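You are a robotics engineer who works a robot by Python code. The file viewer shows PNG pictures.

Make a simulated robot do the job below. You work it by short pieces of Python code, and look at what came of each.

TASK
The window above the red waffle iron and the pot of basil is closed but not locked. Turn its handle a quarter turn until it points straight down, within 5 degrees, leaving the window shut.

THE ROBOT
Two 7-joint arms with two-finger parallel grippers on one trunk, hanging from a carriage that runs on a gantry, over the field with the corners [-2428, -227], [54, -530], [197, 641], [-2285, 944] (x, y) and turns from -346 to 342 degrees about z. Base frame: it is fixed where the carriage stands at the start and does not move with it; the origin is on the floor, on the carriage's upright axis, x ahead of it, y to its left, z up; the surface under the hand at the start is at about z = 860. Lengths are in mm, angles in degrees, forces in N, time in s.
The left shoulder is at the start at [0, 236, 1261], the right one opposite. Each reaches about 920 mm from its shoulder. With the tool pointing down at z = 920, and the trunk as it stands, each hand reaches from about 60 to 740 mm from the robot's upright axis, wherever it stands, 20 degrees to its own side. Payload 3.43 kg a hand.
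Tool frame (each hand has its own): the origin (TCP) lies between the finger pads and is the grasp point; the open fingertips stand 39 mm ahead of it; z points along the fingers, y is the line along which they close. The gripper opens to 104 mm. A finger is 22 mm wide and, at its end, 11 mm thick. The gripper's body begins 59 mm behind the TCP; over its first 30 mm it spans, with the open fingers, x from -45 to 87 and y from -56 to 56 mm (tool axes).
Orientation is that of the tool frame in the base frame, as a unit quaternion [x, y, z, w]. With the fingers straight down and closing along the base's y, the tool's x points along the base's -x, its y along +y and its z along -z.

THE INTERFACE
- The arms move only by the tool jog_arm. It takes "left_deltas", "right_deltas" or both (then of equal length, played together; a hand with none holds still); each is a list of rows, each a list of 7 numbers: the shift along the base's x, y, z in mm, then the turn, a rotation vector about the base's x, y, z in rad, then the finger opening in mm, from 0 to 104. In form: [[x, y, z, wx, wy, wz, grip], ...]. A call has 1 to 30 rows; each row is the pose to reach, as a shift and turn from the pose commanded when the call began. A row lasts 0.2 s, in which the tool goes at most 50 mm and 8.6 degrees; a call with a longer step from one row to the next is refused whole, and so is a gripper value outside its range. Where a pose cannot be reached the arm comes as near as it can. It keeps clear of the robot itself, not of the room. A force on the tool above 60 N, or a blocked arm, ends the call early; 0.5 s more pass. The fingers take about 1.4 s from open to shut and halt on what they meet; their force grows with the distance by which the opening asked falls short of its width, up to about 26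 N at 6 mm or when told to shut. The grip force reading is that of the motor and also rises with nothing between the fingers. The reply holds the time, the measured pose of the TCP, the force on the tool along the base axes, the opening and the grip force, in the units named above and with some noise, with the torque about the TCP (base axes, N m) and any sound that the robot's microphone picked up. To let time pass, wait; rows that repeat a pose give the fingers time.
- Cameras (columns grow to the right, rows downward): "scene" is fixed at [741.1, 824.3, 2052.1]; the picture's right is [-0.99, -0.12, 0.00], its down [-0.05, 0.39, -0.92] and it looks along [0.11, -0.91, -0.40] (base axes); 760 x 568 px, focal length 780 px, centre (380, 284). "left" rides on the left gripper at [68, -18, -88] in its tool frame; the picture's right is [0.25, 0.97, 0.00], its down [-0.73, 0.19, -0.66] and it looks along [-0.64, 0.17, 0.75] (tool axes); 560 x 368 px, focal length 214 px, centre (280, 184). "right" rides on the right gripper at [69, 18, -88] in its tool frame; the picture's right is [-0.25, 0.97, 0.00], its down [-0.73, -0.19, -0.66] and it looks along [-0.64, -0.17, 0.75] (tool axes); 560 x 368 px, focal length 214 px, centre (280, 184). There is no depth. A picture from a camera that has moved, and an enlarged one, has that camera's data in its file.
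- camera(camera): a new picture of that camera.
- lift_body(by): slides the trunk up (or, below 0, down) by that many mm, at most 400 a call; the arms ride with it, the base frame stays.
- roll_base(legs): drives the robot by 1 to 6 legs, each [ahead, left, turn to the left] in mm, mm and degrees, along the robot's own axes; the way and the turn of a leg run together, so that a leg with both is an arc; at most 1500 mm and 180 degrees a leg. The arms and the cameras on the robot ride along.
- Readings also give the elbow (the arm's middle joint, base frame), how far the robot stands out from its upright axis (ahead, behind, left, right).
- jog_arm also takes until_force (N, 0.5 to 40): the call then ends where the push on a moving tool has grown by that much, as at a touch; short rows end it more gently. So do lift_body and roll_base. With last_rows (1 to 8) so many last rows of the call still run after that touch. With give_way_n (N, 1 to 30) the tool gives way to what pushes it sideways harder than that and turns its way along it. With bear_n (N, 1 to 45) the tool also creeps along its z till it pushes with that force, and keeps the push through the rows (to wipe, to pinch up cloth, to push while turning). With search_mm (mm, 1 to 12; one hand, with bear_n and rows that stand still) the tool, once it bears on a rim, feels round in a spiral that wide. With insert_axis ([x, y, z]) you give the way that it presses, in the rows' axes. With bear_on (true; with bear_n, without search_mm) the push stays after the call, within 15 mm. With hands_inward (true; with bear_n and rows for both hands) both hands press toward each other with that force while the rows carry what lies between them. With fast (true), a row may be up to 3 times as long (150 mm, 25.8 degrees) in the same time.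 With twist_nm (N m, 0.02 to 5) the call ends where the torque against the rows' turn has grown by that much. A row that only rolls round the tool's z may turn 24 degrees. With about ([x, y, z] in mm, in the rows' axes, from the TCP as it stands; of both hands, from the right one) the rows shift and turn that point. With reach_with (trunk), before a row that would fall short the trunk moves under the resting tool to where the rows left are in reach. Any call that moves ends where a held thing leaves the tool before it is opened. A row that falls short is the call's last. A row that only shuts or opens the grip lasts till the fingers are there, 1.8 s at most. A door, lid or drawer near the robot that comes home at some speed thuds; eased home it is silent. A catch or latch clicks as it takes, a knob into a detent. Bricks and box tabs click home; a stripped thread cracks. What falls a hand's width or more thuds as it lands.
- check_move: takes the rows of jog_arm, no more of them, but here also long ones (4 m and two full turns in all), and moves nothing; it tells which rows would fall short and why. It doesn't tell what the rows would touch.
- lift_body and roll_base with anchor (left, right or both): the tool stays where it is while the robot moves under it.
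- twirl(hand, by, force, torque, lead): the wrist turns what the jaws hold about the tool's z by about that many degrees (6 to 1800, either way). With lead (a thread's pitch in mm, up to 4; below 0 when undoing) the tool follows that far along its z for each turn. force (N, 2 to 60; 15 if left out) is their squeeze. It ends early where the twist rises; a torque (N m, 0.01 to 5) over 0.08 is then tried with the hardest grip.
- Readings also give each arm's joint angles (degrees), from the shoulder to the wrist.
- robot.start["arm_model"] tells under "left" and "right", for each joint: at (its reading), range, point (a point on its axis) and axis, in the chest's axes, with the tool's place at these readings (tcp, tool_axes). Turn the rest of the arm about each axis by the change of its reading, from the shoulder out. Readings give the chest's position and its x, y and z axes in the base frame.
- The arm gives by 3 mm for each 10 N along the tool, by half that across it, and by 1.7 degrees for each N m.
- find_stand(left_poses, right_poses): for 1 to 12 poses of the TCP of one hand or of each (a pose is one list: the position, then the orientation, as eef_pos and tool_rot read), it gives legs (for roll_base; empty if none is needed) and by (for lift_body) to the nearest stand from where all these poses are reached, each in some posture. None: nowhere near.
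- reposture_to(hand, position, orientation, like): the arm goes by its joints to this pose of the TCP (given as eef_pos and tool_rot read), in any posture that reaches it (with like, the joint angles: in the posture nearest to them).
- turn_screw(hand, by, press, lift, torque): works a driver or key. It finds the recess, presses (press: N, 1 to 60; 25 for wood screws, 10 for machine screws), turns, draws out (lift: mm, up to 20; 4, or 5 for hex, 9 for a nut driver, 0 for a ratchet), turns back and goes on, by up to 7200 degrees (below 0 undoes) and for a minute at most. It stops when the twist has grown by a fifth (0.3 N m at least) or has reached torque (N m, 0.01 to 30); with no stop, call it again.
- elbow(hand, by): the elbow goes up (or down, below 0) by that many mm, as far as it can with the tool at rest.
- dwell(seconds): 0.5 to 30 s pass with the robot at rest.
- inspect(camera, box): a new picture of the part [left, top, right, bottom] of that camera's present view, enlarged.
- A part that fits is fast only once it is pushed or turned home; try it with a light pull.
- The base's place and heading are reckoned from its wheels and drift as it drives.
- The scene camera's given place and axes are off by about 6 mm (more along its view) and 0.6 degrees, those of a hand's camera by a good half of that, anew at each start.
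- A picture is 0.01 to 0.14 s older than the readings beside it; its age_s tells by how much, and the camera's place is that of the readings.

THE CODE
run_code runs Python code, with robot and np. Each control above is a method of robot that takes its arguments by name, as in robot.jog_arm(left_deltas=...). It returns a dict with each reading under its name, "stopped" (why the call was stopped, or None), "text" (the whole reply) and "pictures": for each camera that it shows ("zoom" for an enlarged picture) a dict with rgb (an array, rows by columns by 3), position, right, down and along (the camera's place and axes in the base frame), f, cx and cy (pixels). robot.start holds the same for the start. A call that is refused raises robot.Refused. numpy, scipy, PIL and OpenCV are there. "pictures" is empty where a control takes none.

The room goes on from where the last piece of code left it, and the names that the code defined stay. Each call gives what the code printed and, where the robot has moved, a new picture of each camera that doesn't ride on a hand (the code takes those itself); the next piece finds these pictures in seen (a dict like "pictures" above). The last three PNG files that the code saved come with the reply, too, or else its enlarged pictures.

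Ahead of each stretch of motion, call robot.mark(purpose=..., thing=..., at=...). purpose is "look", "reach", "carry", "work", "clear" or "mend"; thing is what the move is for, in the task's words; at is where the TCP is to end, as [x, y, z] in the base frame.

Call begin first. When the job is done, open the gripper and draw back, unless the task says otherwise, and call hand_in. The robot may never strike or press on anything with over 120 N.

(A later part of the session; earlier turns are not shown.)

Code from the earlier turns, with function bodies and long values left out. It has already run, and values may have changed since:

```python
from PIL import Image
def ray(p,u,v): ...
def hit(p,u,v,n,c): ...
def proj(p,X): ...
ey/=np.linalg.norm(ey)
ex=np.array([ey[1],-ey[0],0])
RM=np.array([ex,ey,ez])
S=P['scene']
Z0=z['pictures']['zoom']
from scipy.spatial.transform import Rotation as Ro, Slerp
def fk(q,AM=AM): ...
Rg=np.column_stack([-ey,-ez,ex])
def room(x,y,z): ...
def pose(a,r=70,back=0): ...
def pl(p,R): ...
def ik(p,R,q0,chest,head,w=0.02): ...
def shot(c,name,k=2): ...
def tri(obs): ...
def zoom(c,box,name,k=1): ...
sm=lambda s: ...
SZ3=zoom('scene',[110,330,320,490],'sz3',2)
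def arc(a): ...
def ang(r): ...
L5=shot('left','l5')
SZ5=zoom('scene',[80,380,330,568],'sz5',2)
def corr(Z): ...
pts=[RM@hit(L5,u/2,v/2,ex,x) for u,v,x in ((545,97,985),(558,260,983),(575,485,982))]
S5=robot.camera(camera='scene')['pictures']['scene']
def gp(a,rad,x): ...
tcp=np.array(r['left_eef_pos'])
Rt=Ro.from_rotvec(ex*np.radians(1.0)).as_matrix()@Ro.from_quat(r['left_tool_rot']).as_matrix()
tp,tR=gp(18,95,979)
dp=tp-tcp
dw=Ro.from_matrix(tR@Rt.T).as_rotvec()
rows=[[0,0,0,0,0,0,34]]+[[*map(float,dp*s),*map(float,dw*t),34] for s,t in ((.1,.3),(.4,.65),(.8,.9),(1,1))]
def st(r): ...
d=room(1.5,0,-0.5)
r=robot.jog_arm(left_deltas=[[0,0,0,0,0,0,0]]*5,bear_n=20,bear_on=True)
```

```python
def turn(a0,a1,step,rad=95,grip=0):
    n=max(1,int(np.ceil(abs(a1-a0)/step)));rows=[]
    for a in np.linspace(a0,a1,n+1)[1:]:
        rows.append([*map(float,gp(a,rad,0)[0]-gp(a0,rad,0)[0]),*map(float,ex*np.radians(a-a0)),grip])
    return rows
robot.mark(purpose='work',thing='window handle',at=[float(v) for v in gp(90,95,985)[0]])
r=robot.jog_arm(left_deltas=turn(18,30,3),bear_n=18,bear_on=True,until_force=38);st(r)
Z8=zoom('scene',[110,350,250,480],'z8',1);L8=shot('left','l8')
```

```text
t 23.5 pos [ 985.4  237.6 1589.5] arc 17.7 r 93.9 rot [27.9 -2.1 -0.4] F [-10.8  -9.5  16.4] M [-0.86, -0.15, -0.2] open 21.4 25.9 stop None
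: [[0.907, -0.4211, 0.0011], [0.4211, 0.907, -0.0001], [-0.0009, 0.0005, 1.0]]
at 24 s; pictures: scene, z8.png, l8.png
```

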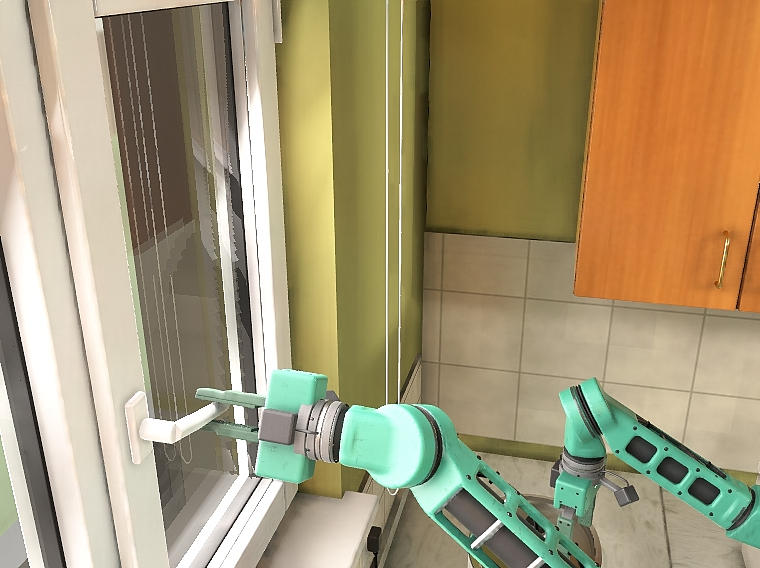

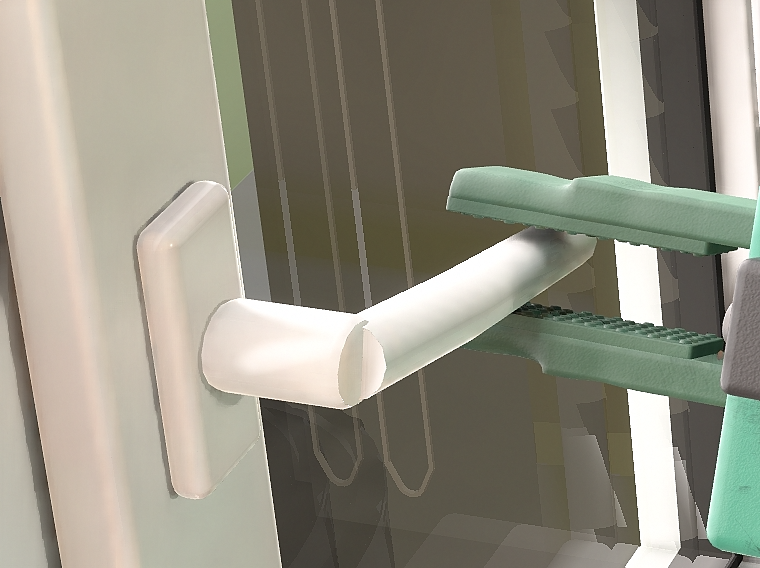

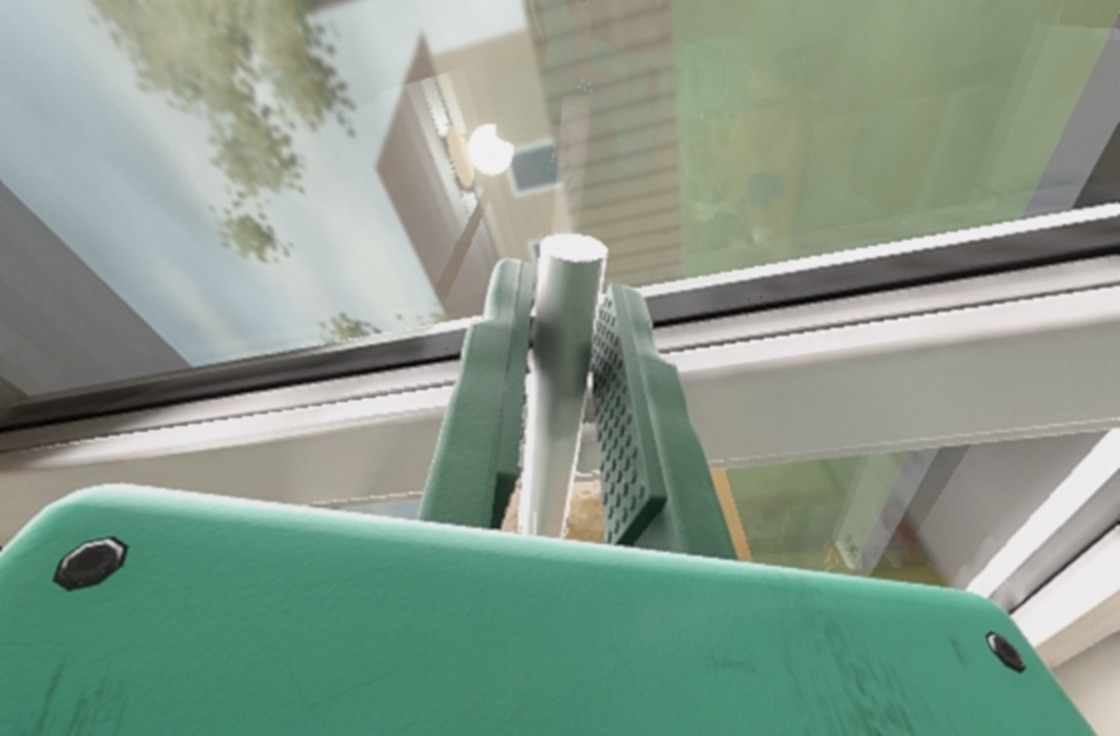

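```python
def tang(a): return room(0,np.sin(np.radians(a)),-np.cos(np.radians(a)))
cur=dict(p=gp(30,95,0)[0],o=30.)
def lead_rows(seq,grip=0):
    rows=[]
    for a,L,o in seq:
        p=gp(a,94.5,0)[0]+L*tang(a)
        rows.append([*map(float,p-cur['p']),*map(float,ex*np.radians(o-cur['o'])),grip])
    return rows,dict(p=p,o=o)
seq=[(a,L,o) for a,L,o in zip(np.linspace(18,32,9)[1:],np.linspace(20,29,9)[1:],np.linspace(30,38,9)[1:])]
rows,nx=lead_rows(seq);print(np.array(rows)[:,:3]@RM.T)
r=robot.jog_arm(left_deltas=rows,bear_n=15,bear_on=True,until_force=26);st(r);cur=nx
print(r['left_joint angles'])
Z9=zoom('scene',[80,380,330,568],'z9',1);L9=shot('left','l9')
```

```text
[[ -0.    0.5  -4.3]
 [  0.    2.5  -7.8]
 [  0.    4.7 -11.3]
 [ -0.    7.  -14.6]
 [ -0.    9.4 -17.9]
 [ -0.   12.  -21.1]
 [  0.   14.7 -24.2]
 [ -0.   17.5 -27.2]]
t 25.5 pos [ 986.   250.9 1564.2] arc 35.2 r 93.3 rot [36.6 -2.3 -0.3] F [-15.6 -19.4  17.4] M [-0.43, -0.07, -0.26] open 17.1 25.9 stop None
: [[0.9072, -0.4207, 0.0011], [0.4207, 0.9072, -0.0007], [-0.0007, 0.0011, 1.0]]
[7.5, 41.0, 52.8, 29.3, -8.2, -37.5, 77.9]
at 26 s; pictures: scene, z9.png, l9.png
```

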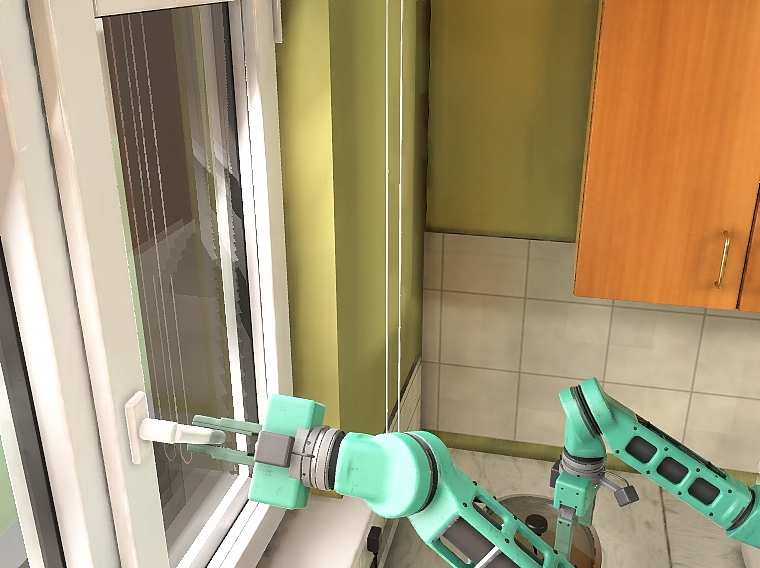

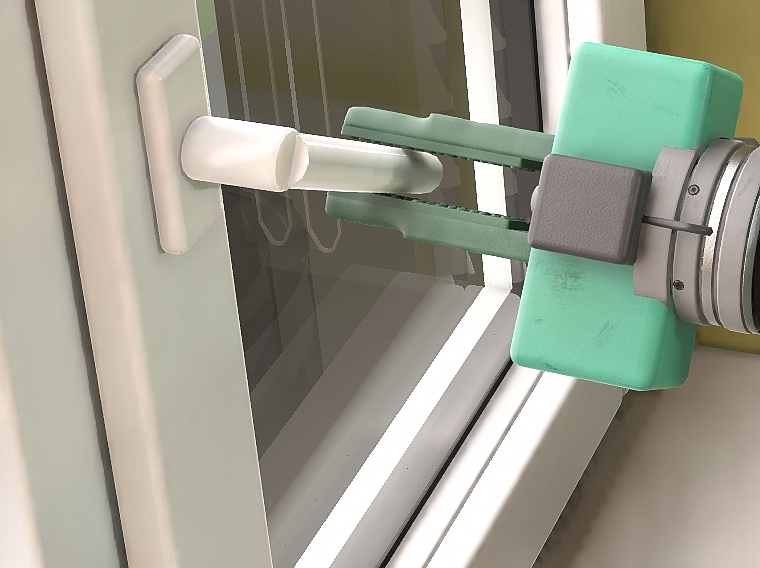

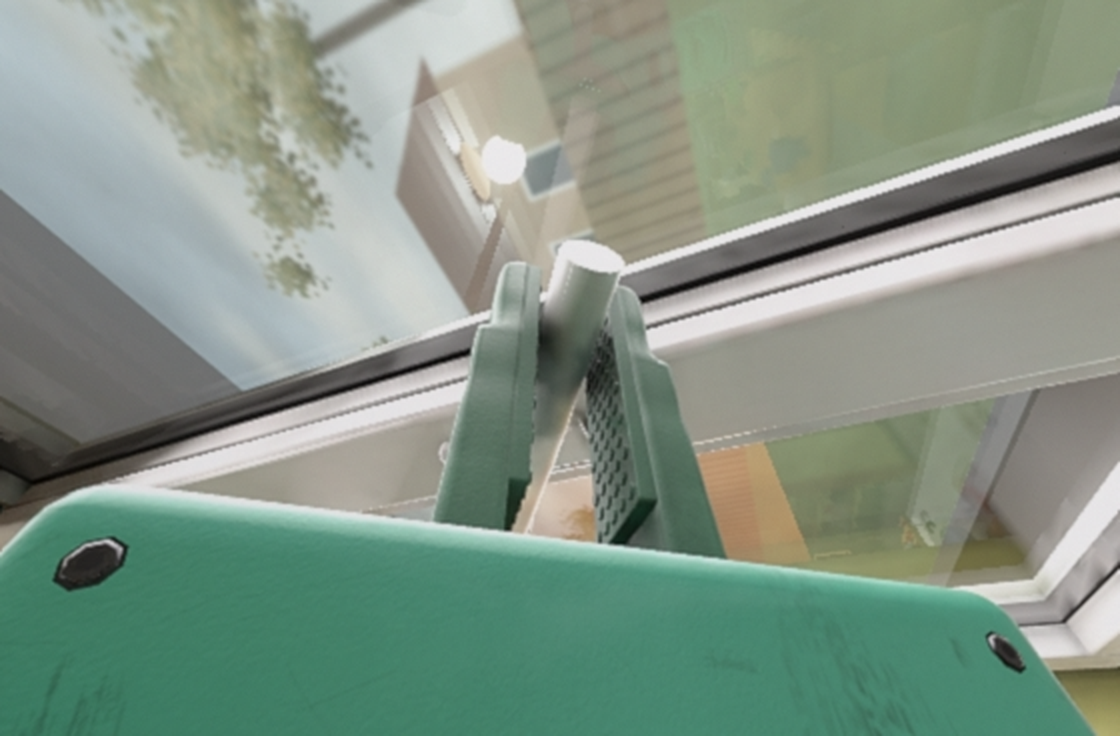

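```python
def lead2(seq,grip=0):
    rows=[]
    for a,F,o in seq:
        s,c=np.sin(np.radians(a)),np.cos(np.radians(a))
        p=gp(a,94,0)[0]+room(0,F*s/1.7,-F*c/0.88)
        rows.append([*map(float,p-cur['p']),*map(float,ex*np.radians(o-cur['o'])),grip])
    return rows,dict(p=p,o=o)
rows,nx=lead2([(a,25.5,a+2.5) for a in np.linspace(35,87,21)[1:]])
print(robot.check_move(left_deltas=rows)['text'])
r=robot.jog_arm(left_deltas=rows,bear_n=12,bear_on=True,until_force=30);st(r);cur=nx
Z10=zoom('scene',[80,380,330,568],'z10',1);L10=shot('left','l10')
```

```text
every row is in reach
t 30.0 pos [ 987.1  322.  1524. ] arc 86.9 r 94.1 rot [88.1 -0.9 -0.8] F [-15.2 -27.3   0.2] M [-0.41, 0.03, -0.21] open 17.1 25.5 stop None
: [[0.9072, -0.4208, -0.0005], [0.4208, 0.9072, -0.002], [0.0013, 0.0016, 1.0]]
at 30 s; pictures: scene, z10.png, l10.png
```

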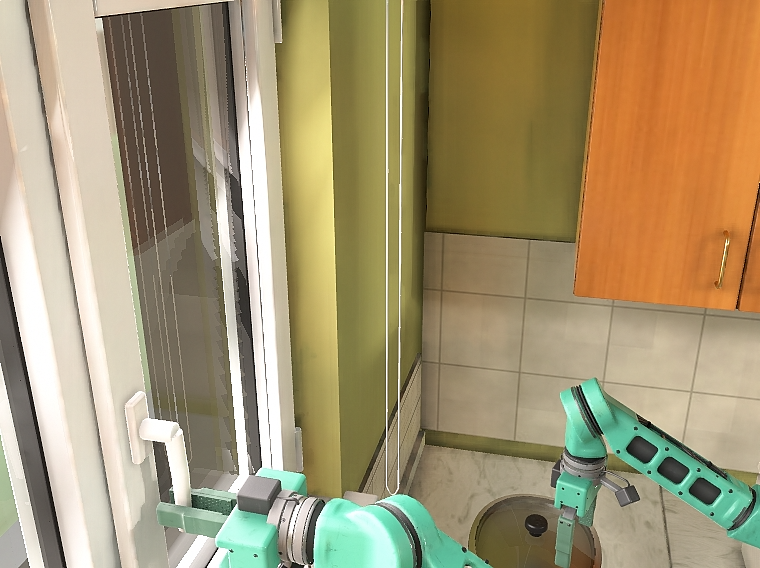

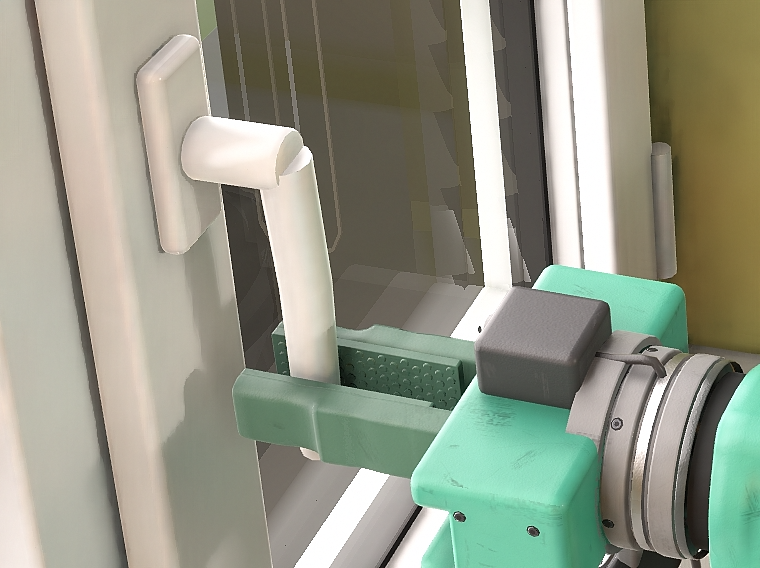

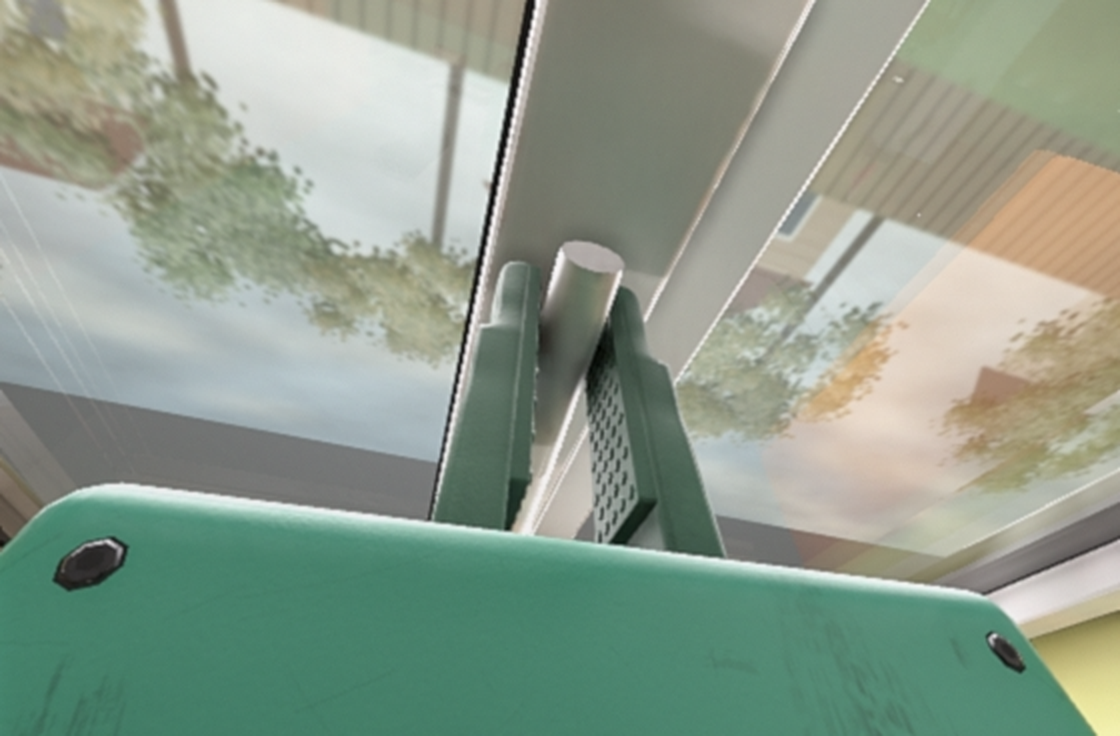

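```python
rows,nx=lead2([(88.7,25.5,90.5),(90.3,25.5,91.5)])
r=robot.jog_arm(left_deltas=rows,bear_n=12,bear_on=True);st(r);cur=nx
L11=shot('left','l11')
print('tip',RM@hit(L11,591/2,257/2,ex,989.8))
```

```text
t 30.9 pos [ 987.  326. 1526.] arc 89.3 r 92.0 rot [90.6 -1.1 -1. ] F [-14.1 -30.    0.3] M [-0.25, -0.01, -0.15] open 17.1 25.7 stop None
heard: thud
tip [ 989.8  327.6 1497.4]
at 31 s; pictures: scene, l11.png
```

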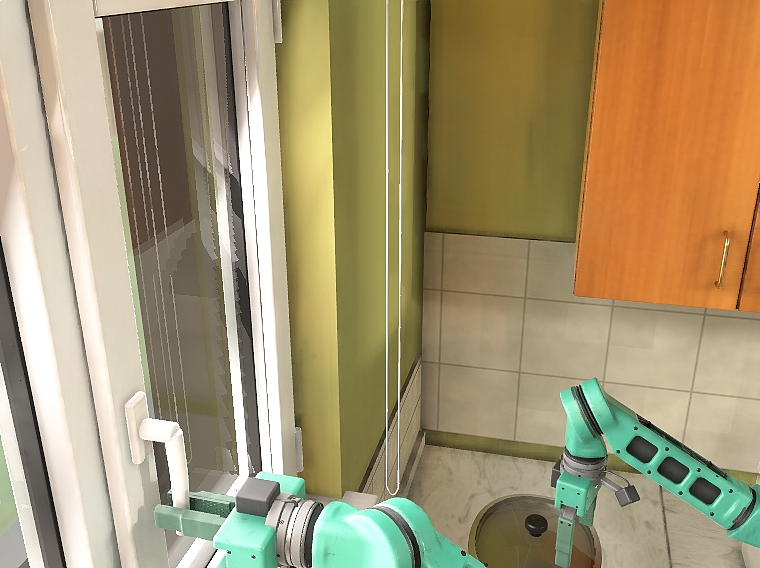

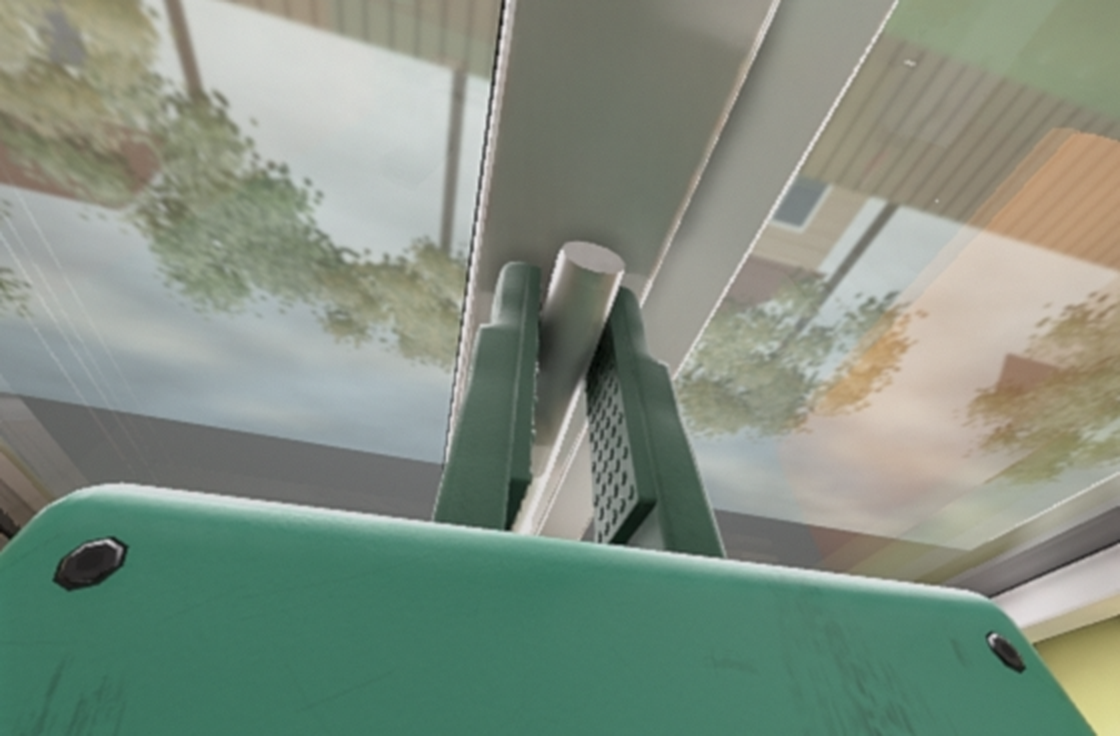

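```python
robot.mark(purpose='clear',thing='window handle',at=[float(v) for v in room(845,326.5,1525)])
w=ex*np.radians(-1.5)
def row(x,y,k,g): return [*map(float,room(x,y,0)),*map(float,w*k),g]
r=robot.jog_arm(left_deltas=[row(-1,-8,.5,0),row(-2,-16,1,0),row(-2,-16,1,44)]);st(r)
if r['stopped'] is None and r['left_opening']>35 and np.linalg.norm(r['left_force'])<6:
    rows=[[*map(float,room(-140*sm(i/8),0,0)),0,0,0,44 if i<3 else 104] for i in range(1,9)]
    r=robot.jog_arm(left_deltas=rows);st(r)
Z12=zoom('scene',[80,380,330,568],'z12',1);L12=shot('left','l12');R12=shot('right','r12')
```

```text
t 32.2 pos [ 988.4  326.1 1524.4] arc 89.4 r 93.6 rot [90.  -0.1  0.1] F [ 0.7  0.4 -0.2] M [0.0, -0.02, 0.01] open 43.4 0.0 stop None
: [[0.9074, -0.4203, 0.0], [0.4203, 0.9074, 0.0], [0.0, 0.0, 1.0]]
t 34.1 pos [ 848.5  325.2 1526.5] arc 88.8 r 91.5 rot [90.  -0.3 -0. ] F [ 0.1 -0.6  0.3] M [0.03, 0.03, -0.01] open 104.0 0.2 stop None
: [[0.9073, -0.4205, -0.0001], [0.4205, 0.9073, 0.0], [0.0001, 0.0, 1.0]]
at 34 s; pictures: scene, z12.png, l12.png, r12.png
```

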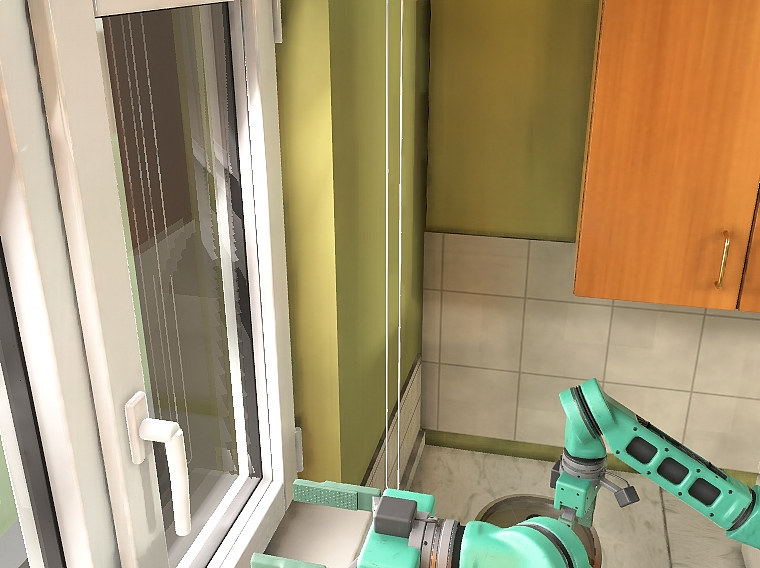

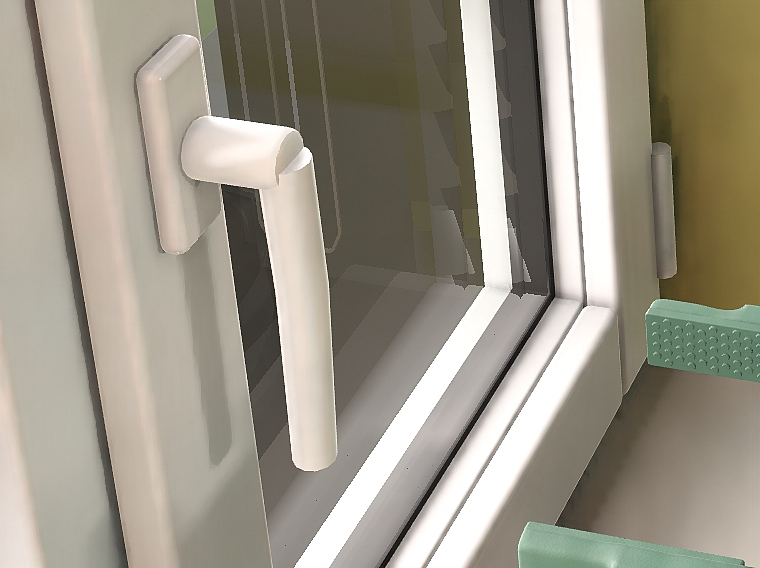

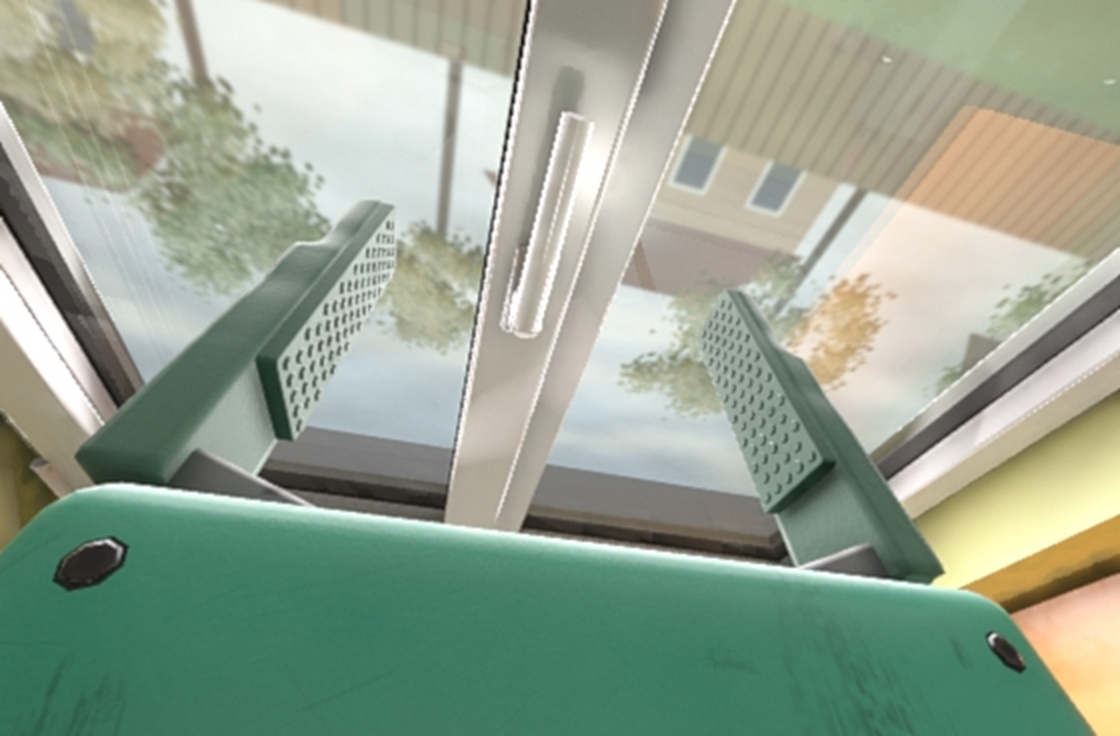

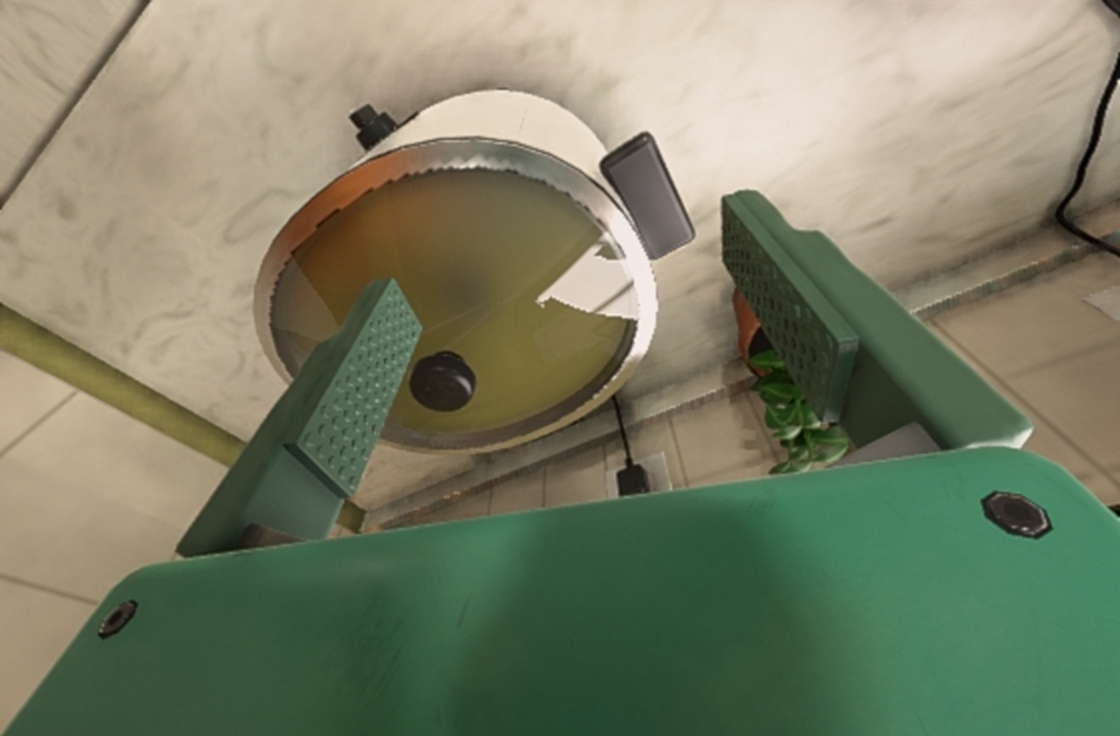

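```python
a=RM@hit(L12,577.5/2,118/2,ex,989.8);b=RM@hit(L12,529/2,326/2,ex,986.5)
print(a,b,'off vertical',np.degrees(np.arctan2(a[1]-b[1],b[2]-a[2])))
Z13=zoom('scene',[110,350,250,480],'z13',1)
import cv2
g=lambda p:cv2.cvtColor(p['rgb'],cv2.COLOR_RGB2GRAY)
m=cv2.matchTemplate(g(Z13),g(Z0)[165:285,120:245],cv2.TM_CCOEFF_NORMED);print('plate at',cv2.minMaxLoc(m)[3],'was (120, 165)')
LZ12=zoom('left',[180,45,375,175],'lz12',2)
```

```text
[ 989.8  327.1 1496.5] [ 986.5  329.4 1617.3] off vertical -1.0836920434264687
plate at (120, 165) was (120, 165)
at 34 s; pictures: z13.png, lz12.png
```

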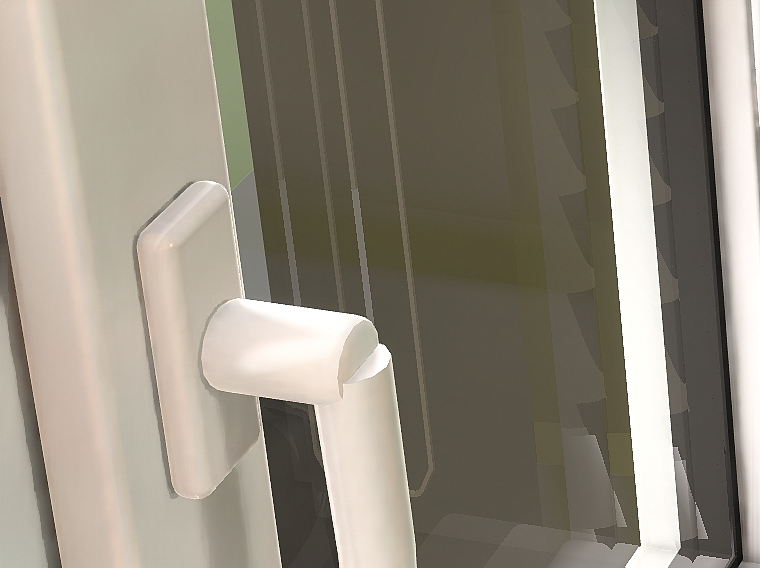

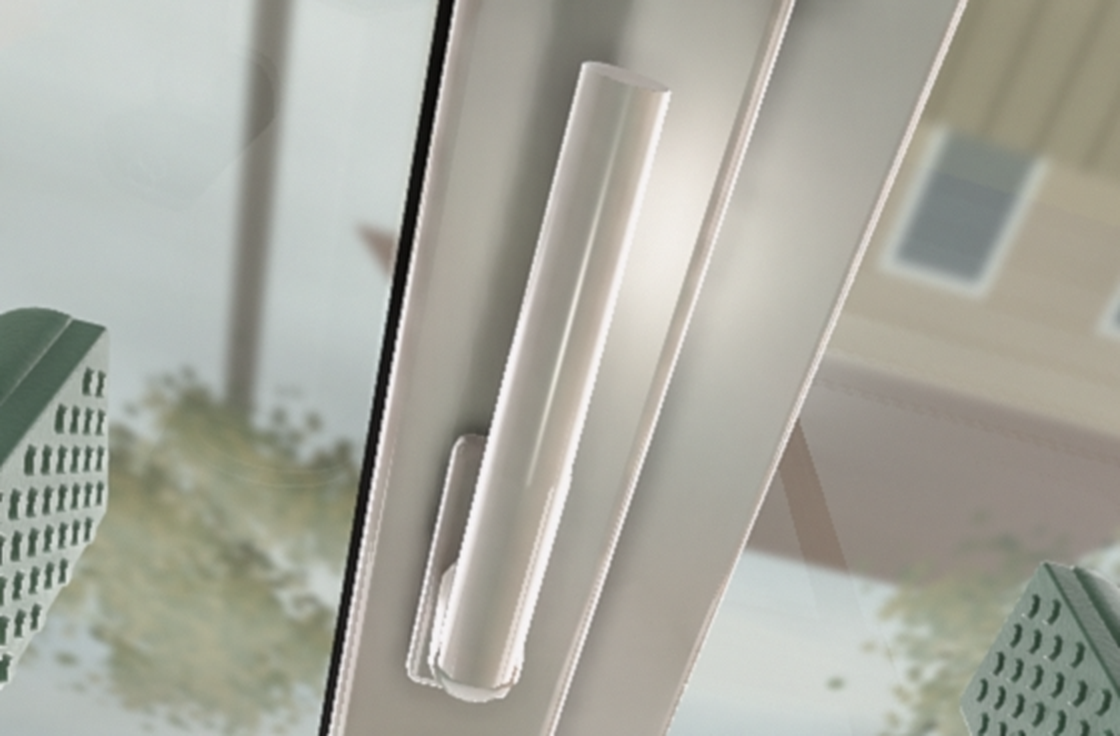

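Request:
hand_in()

```text
Handed in.
```

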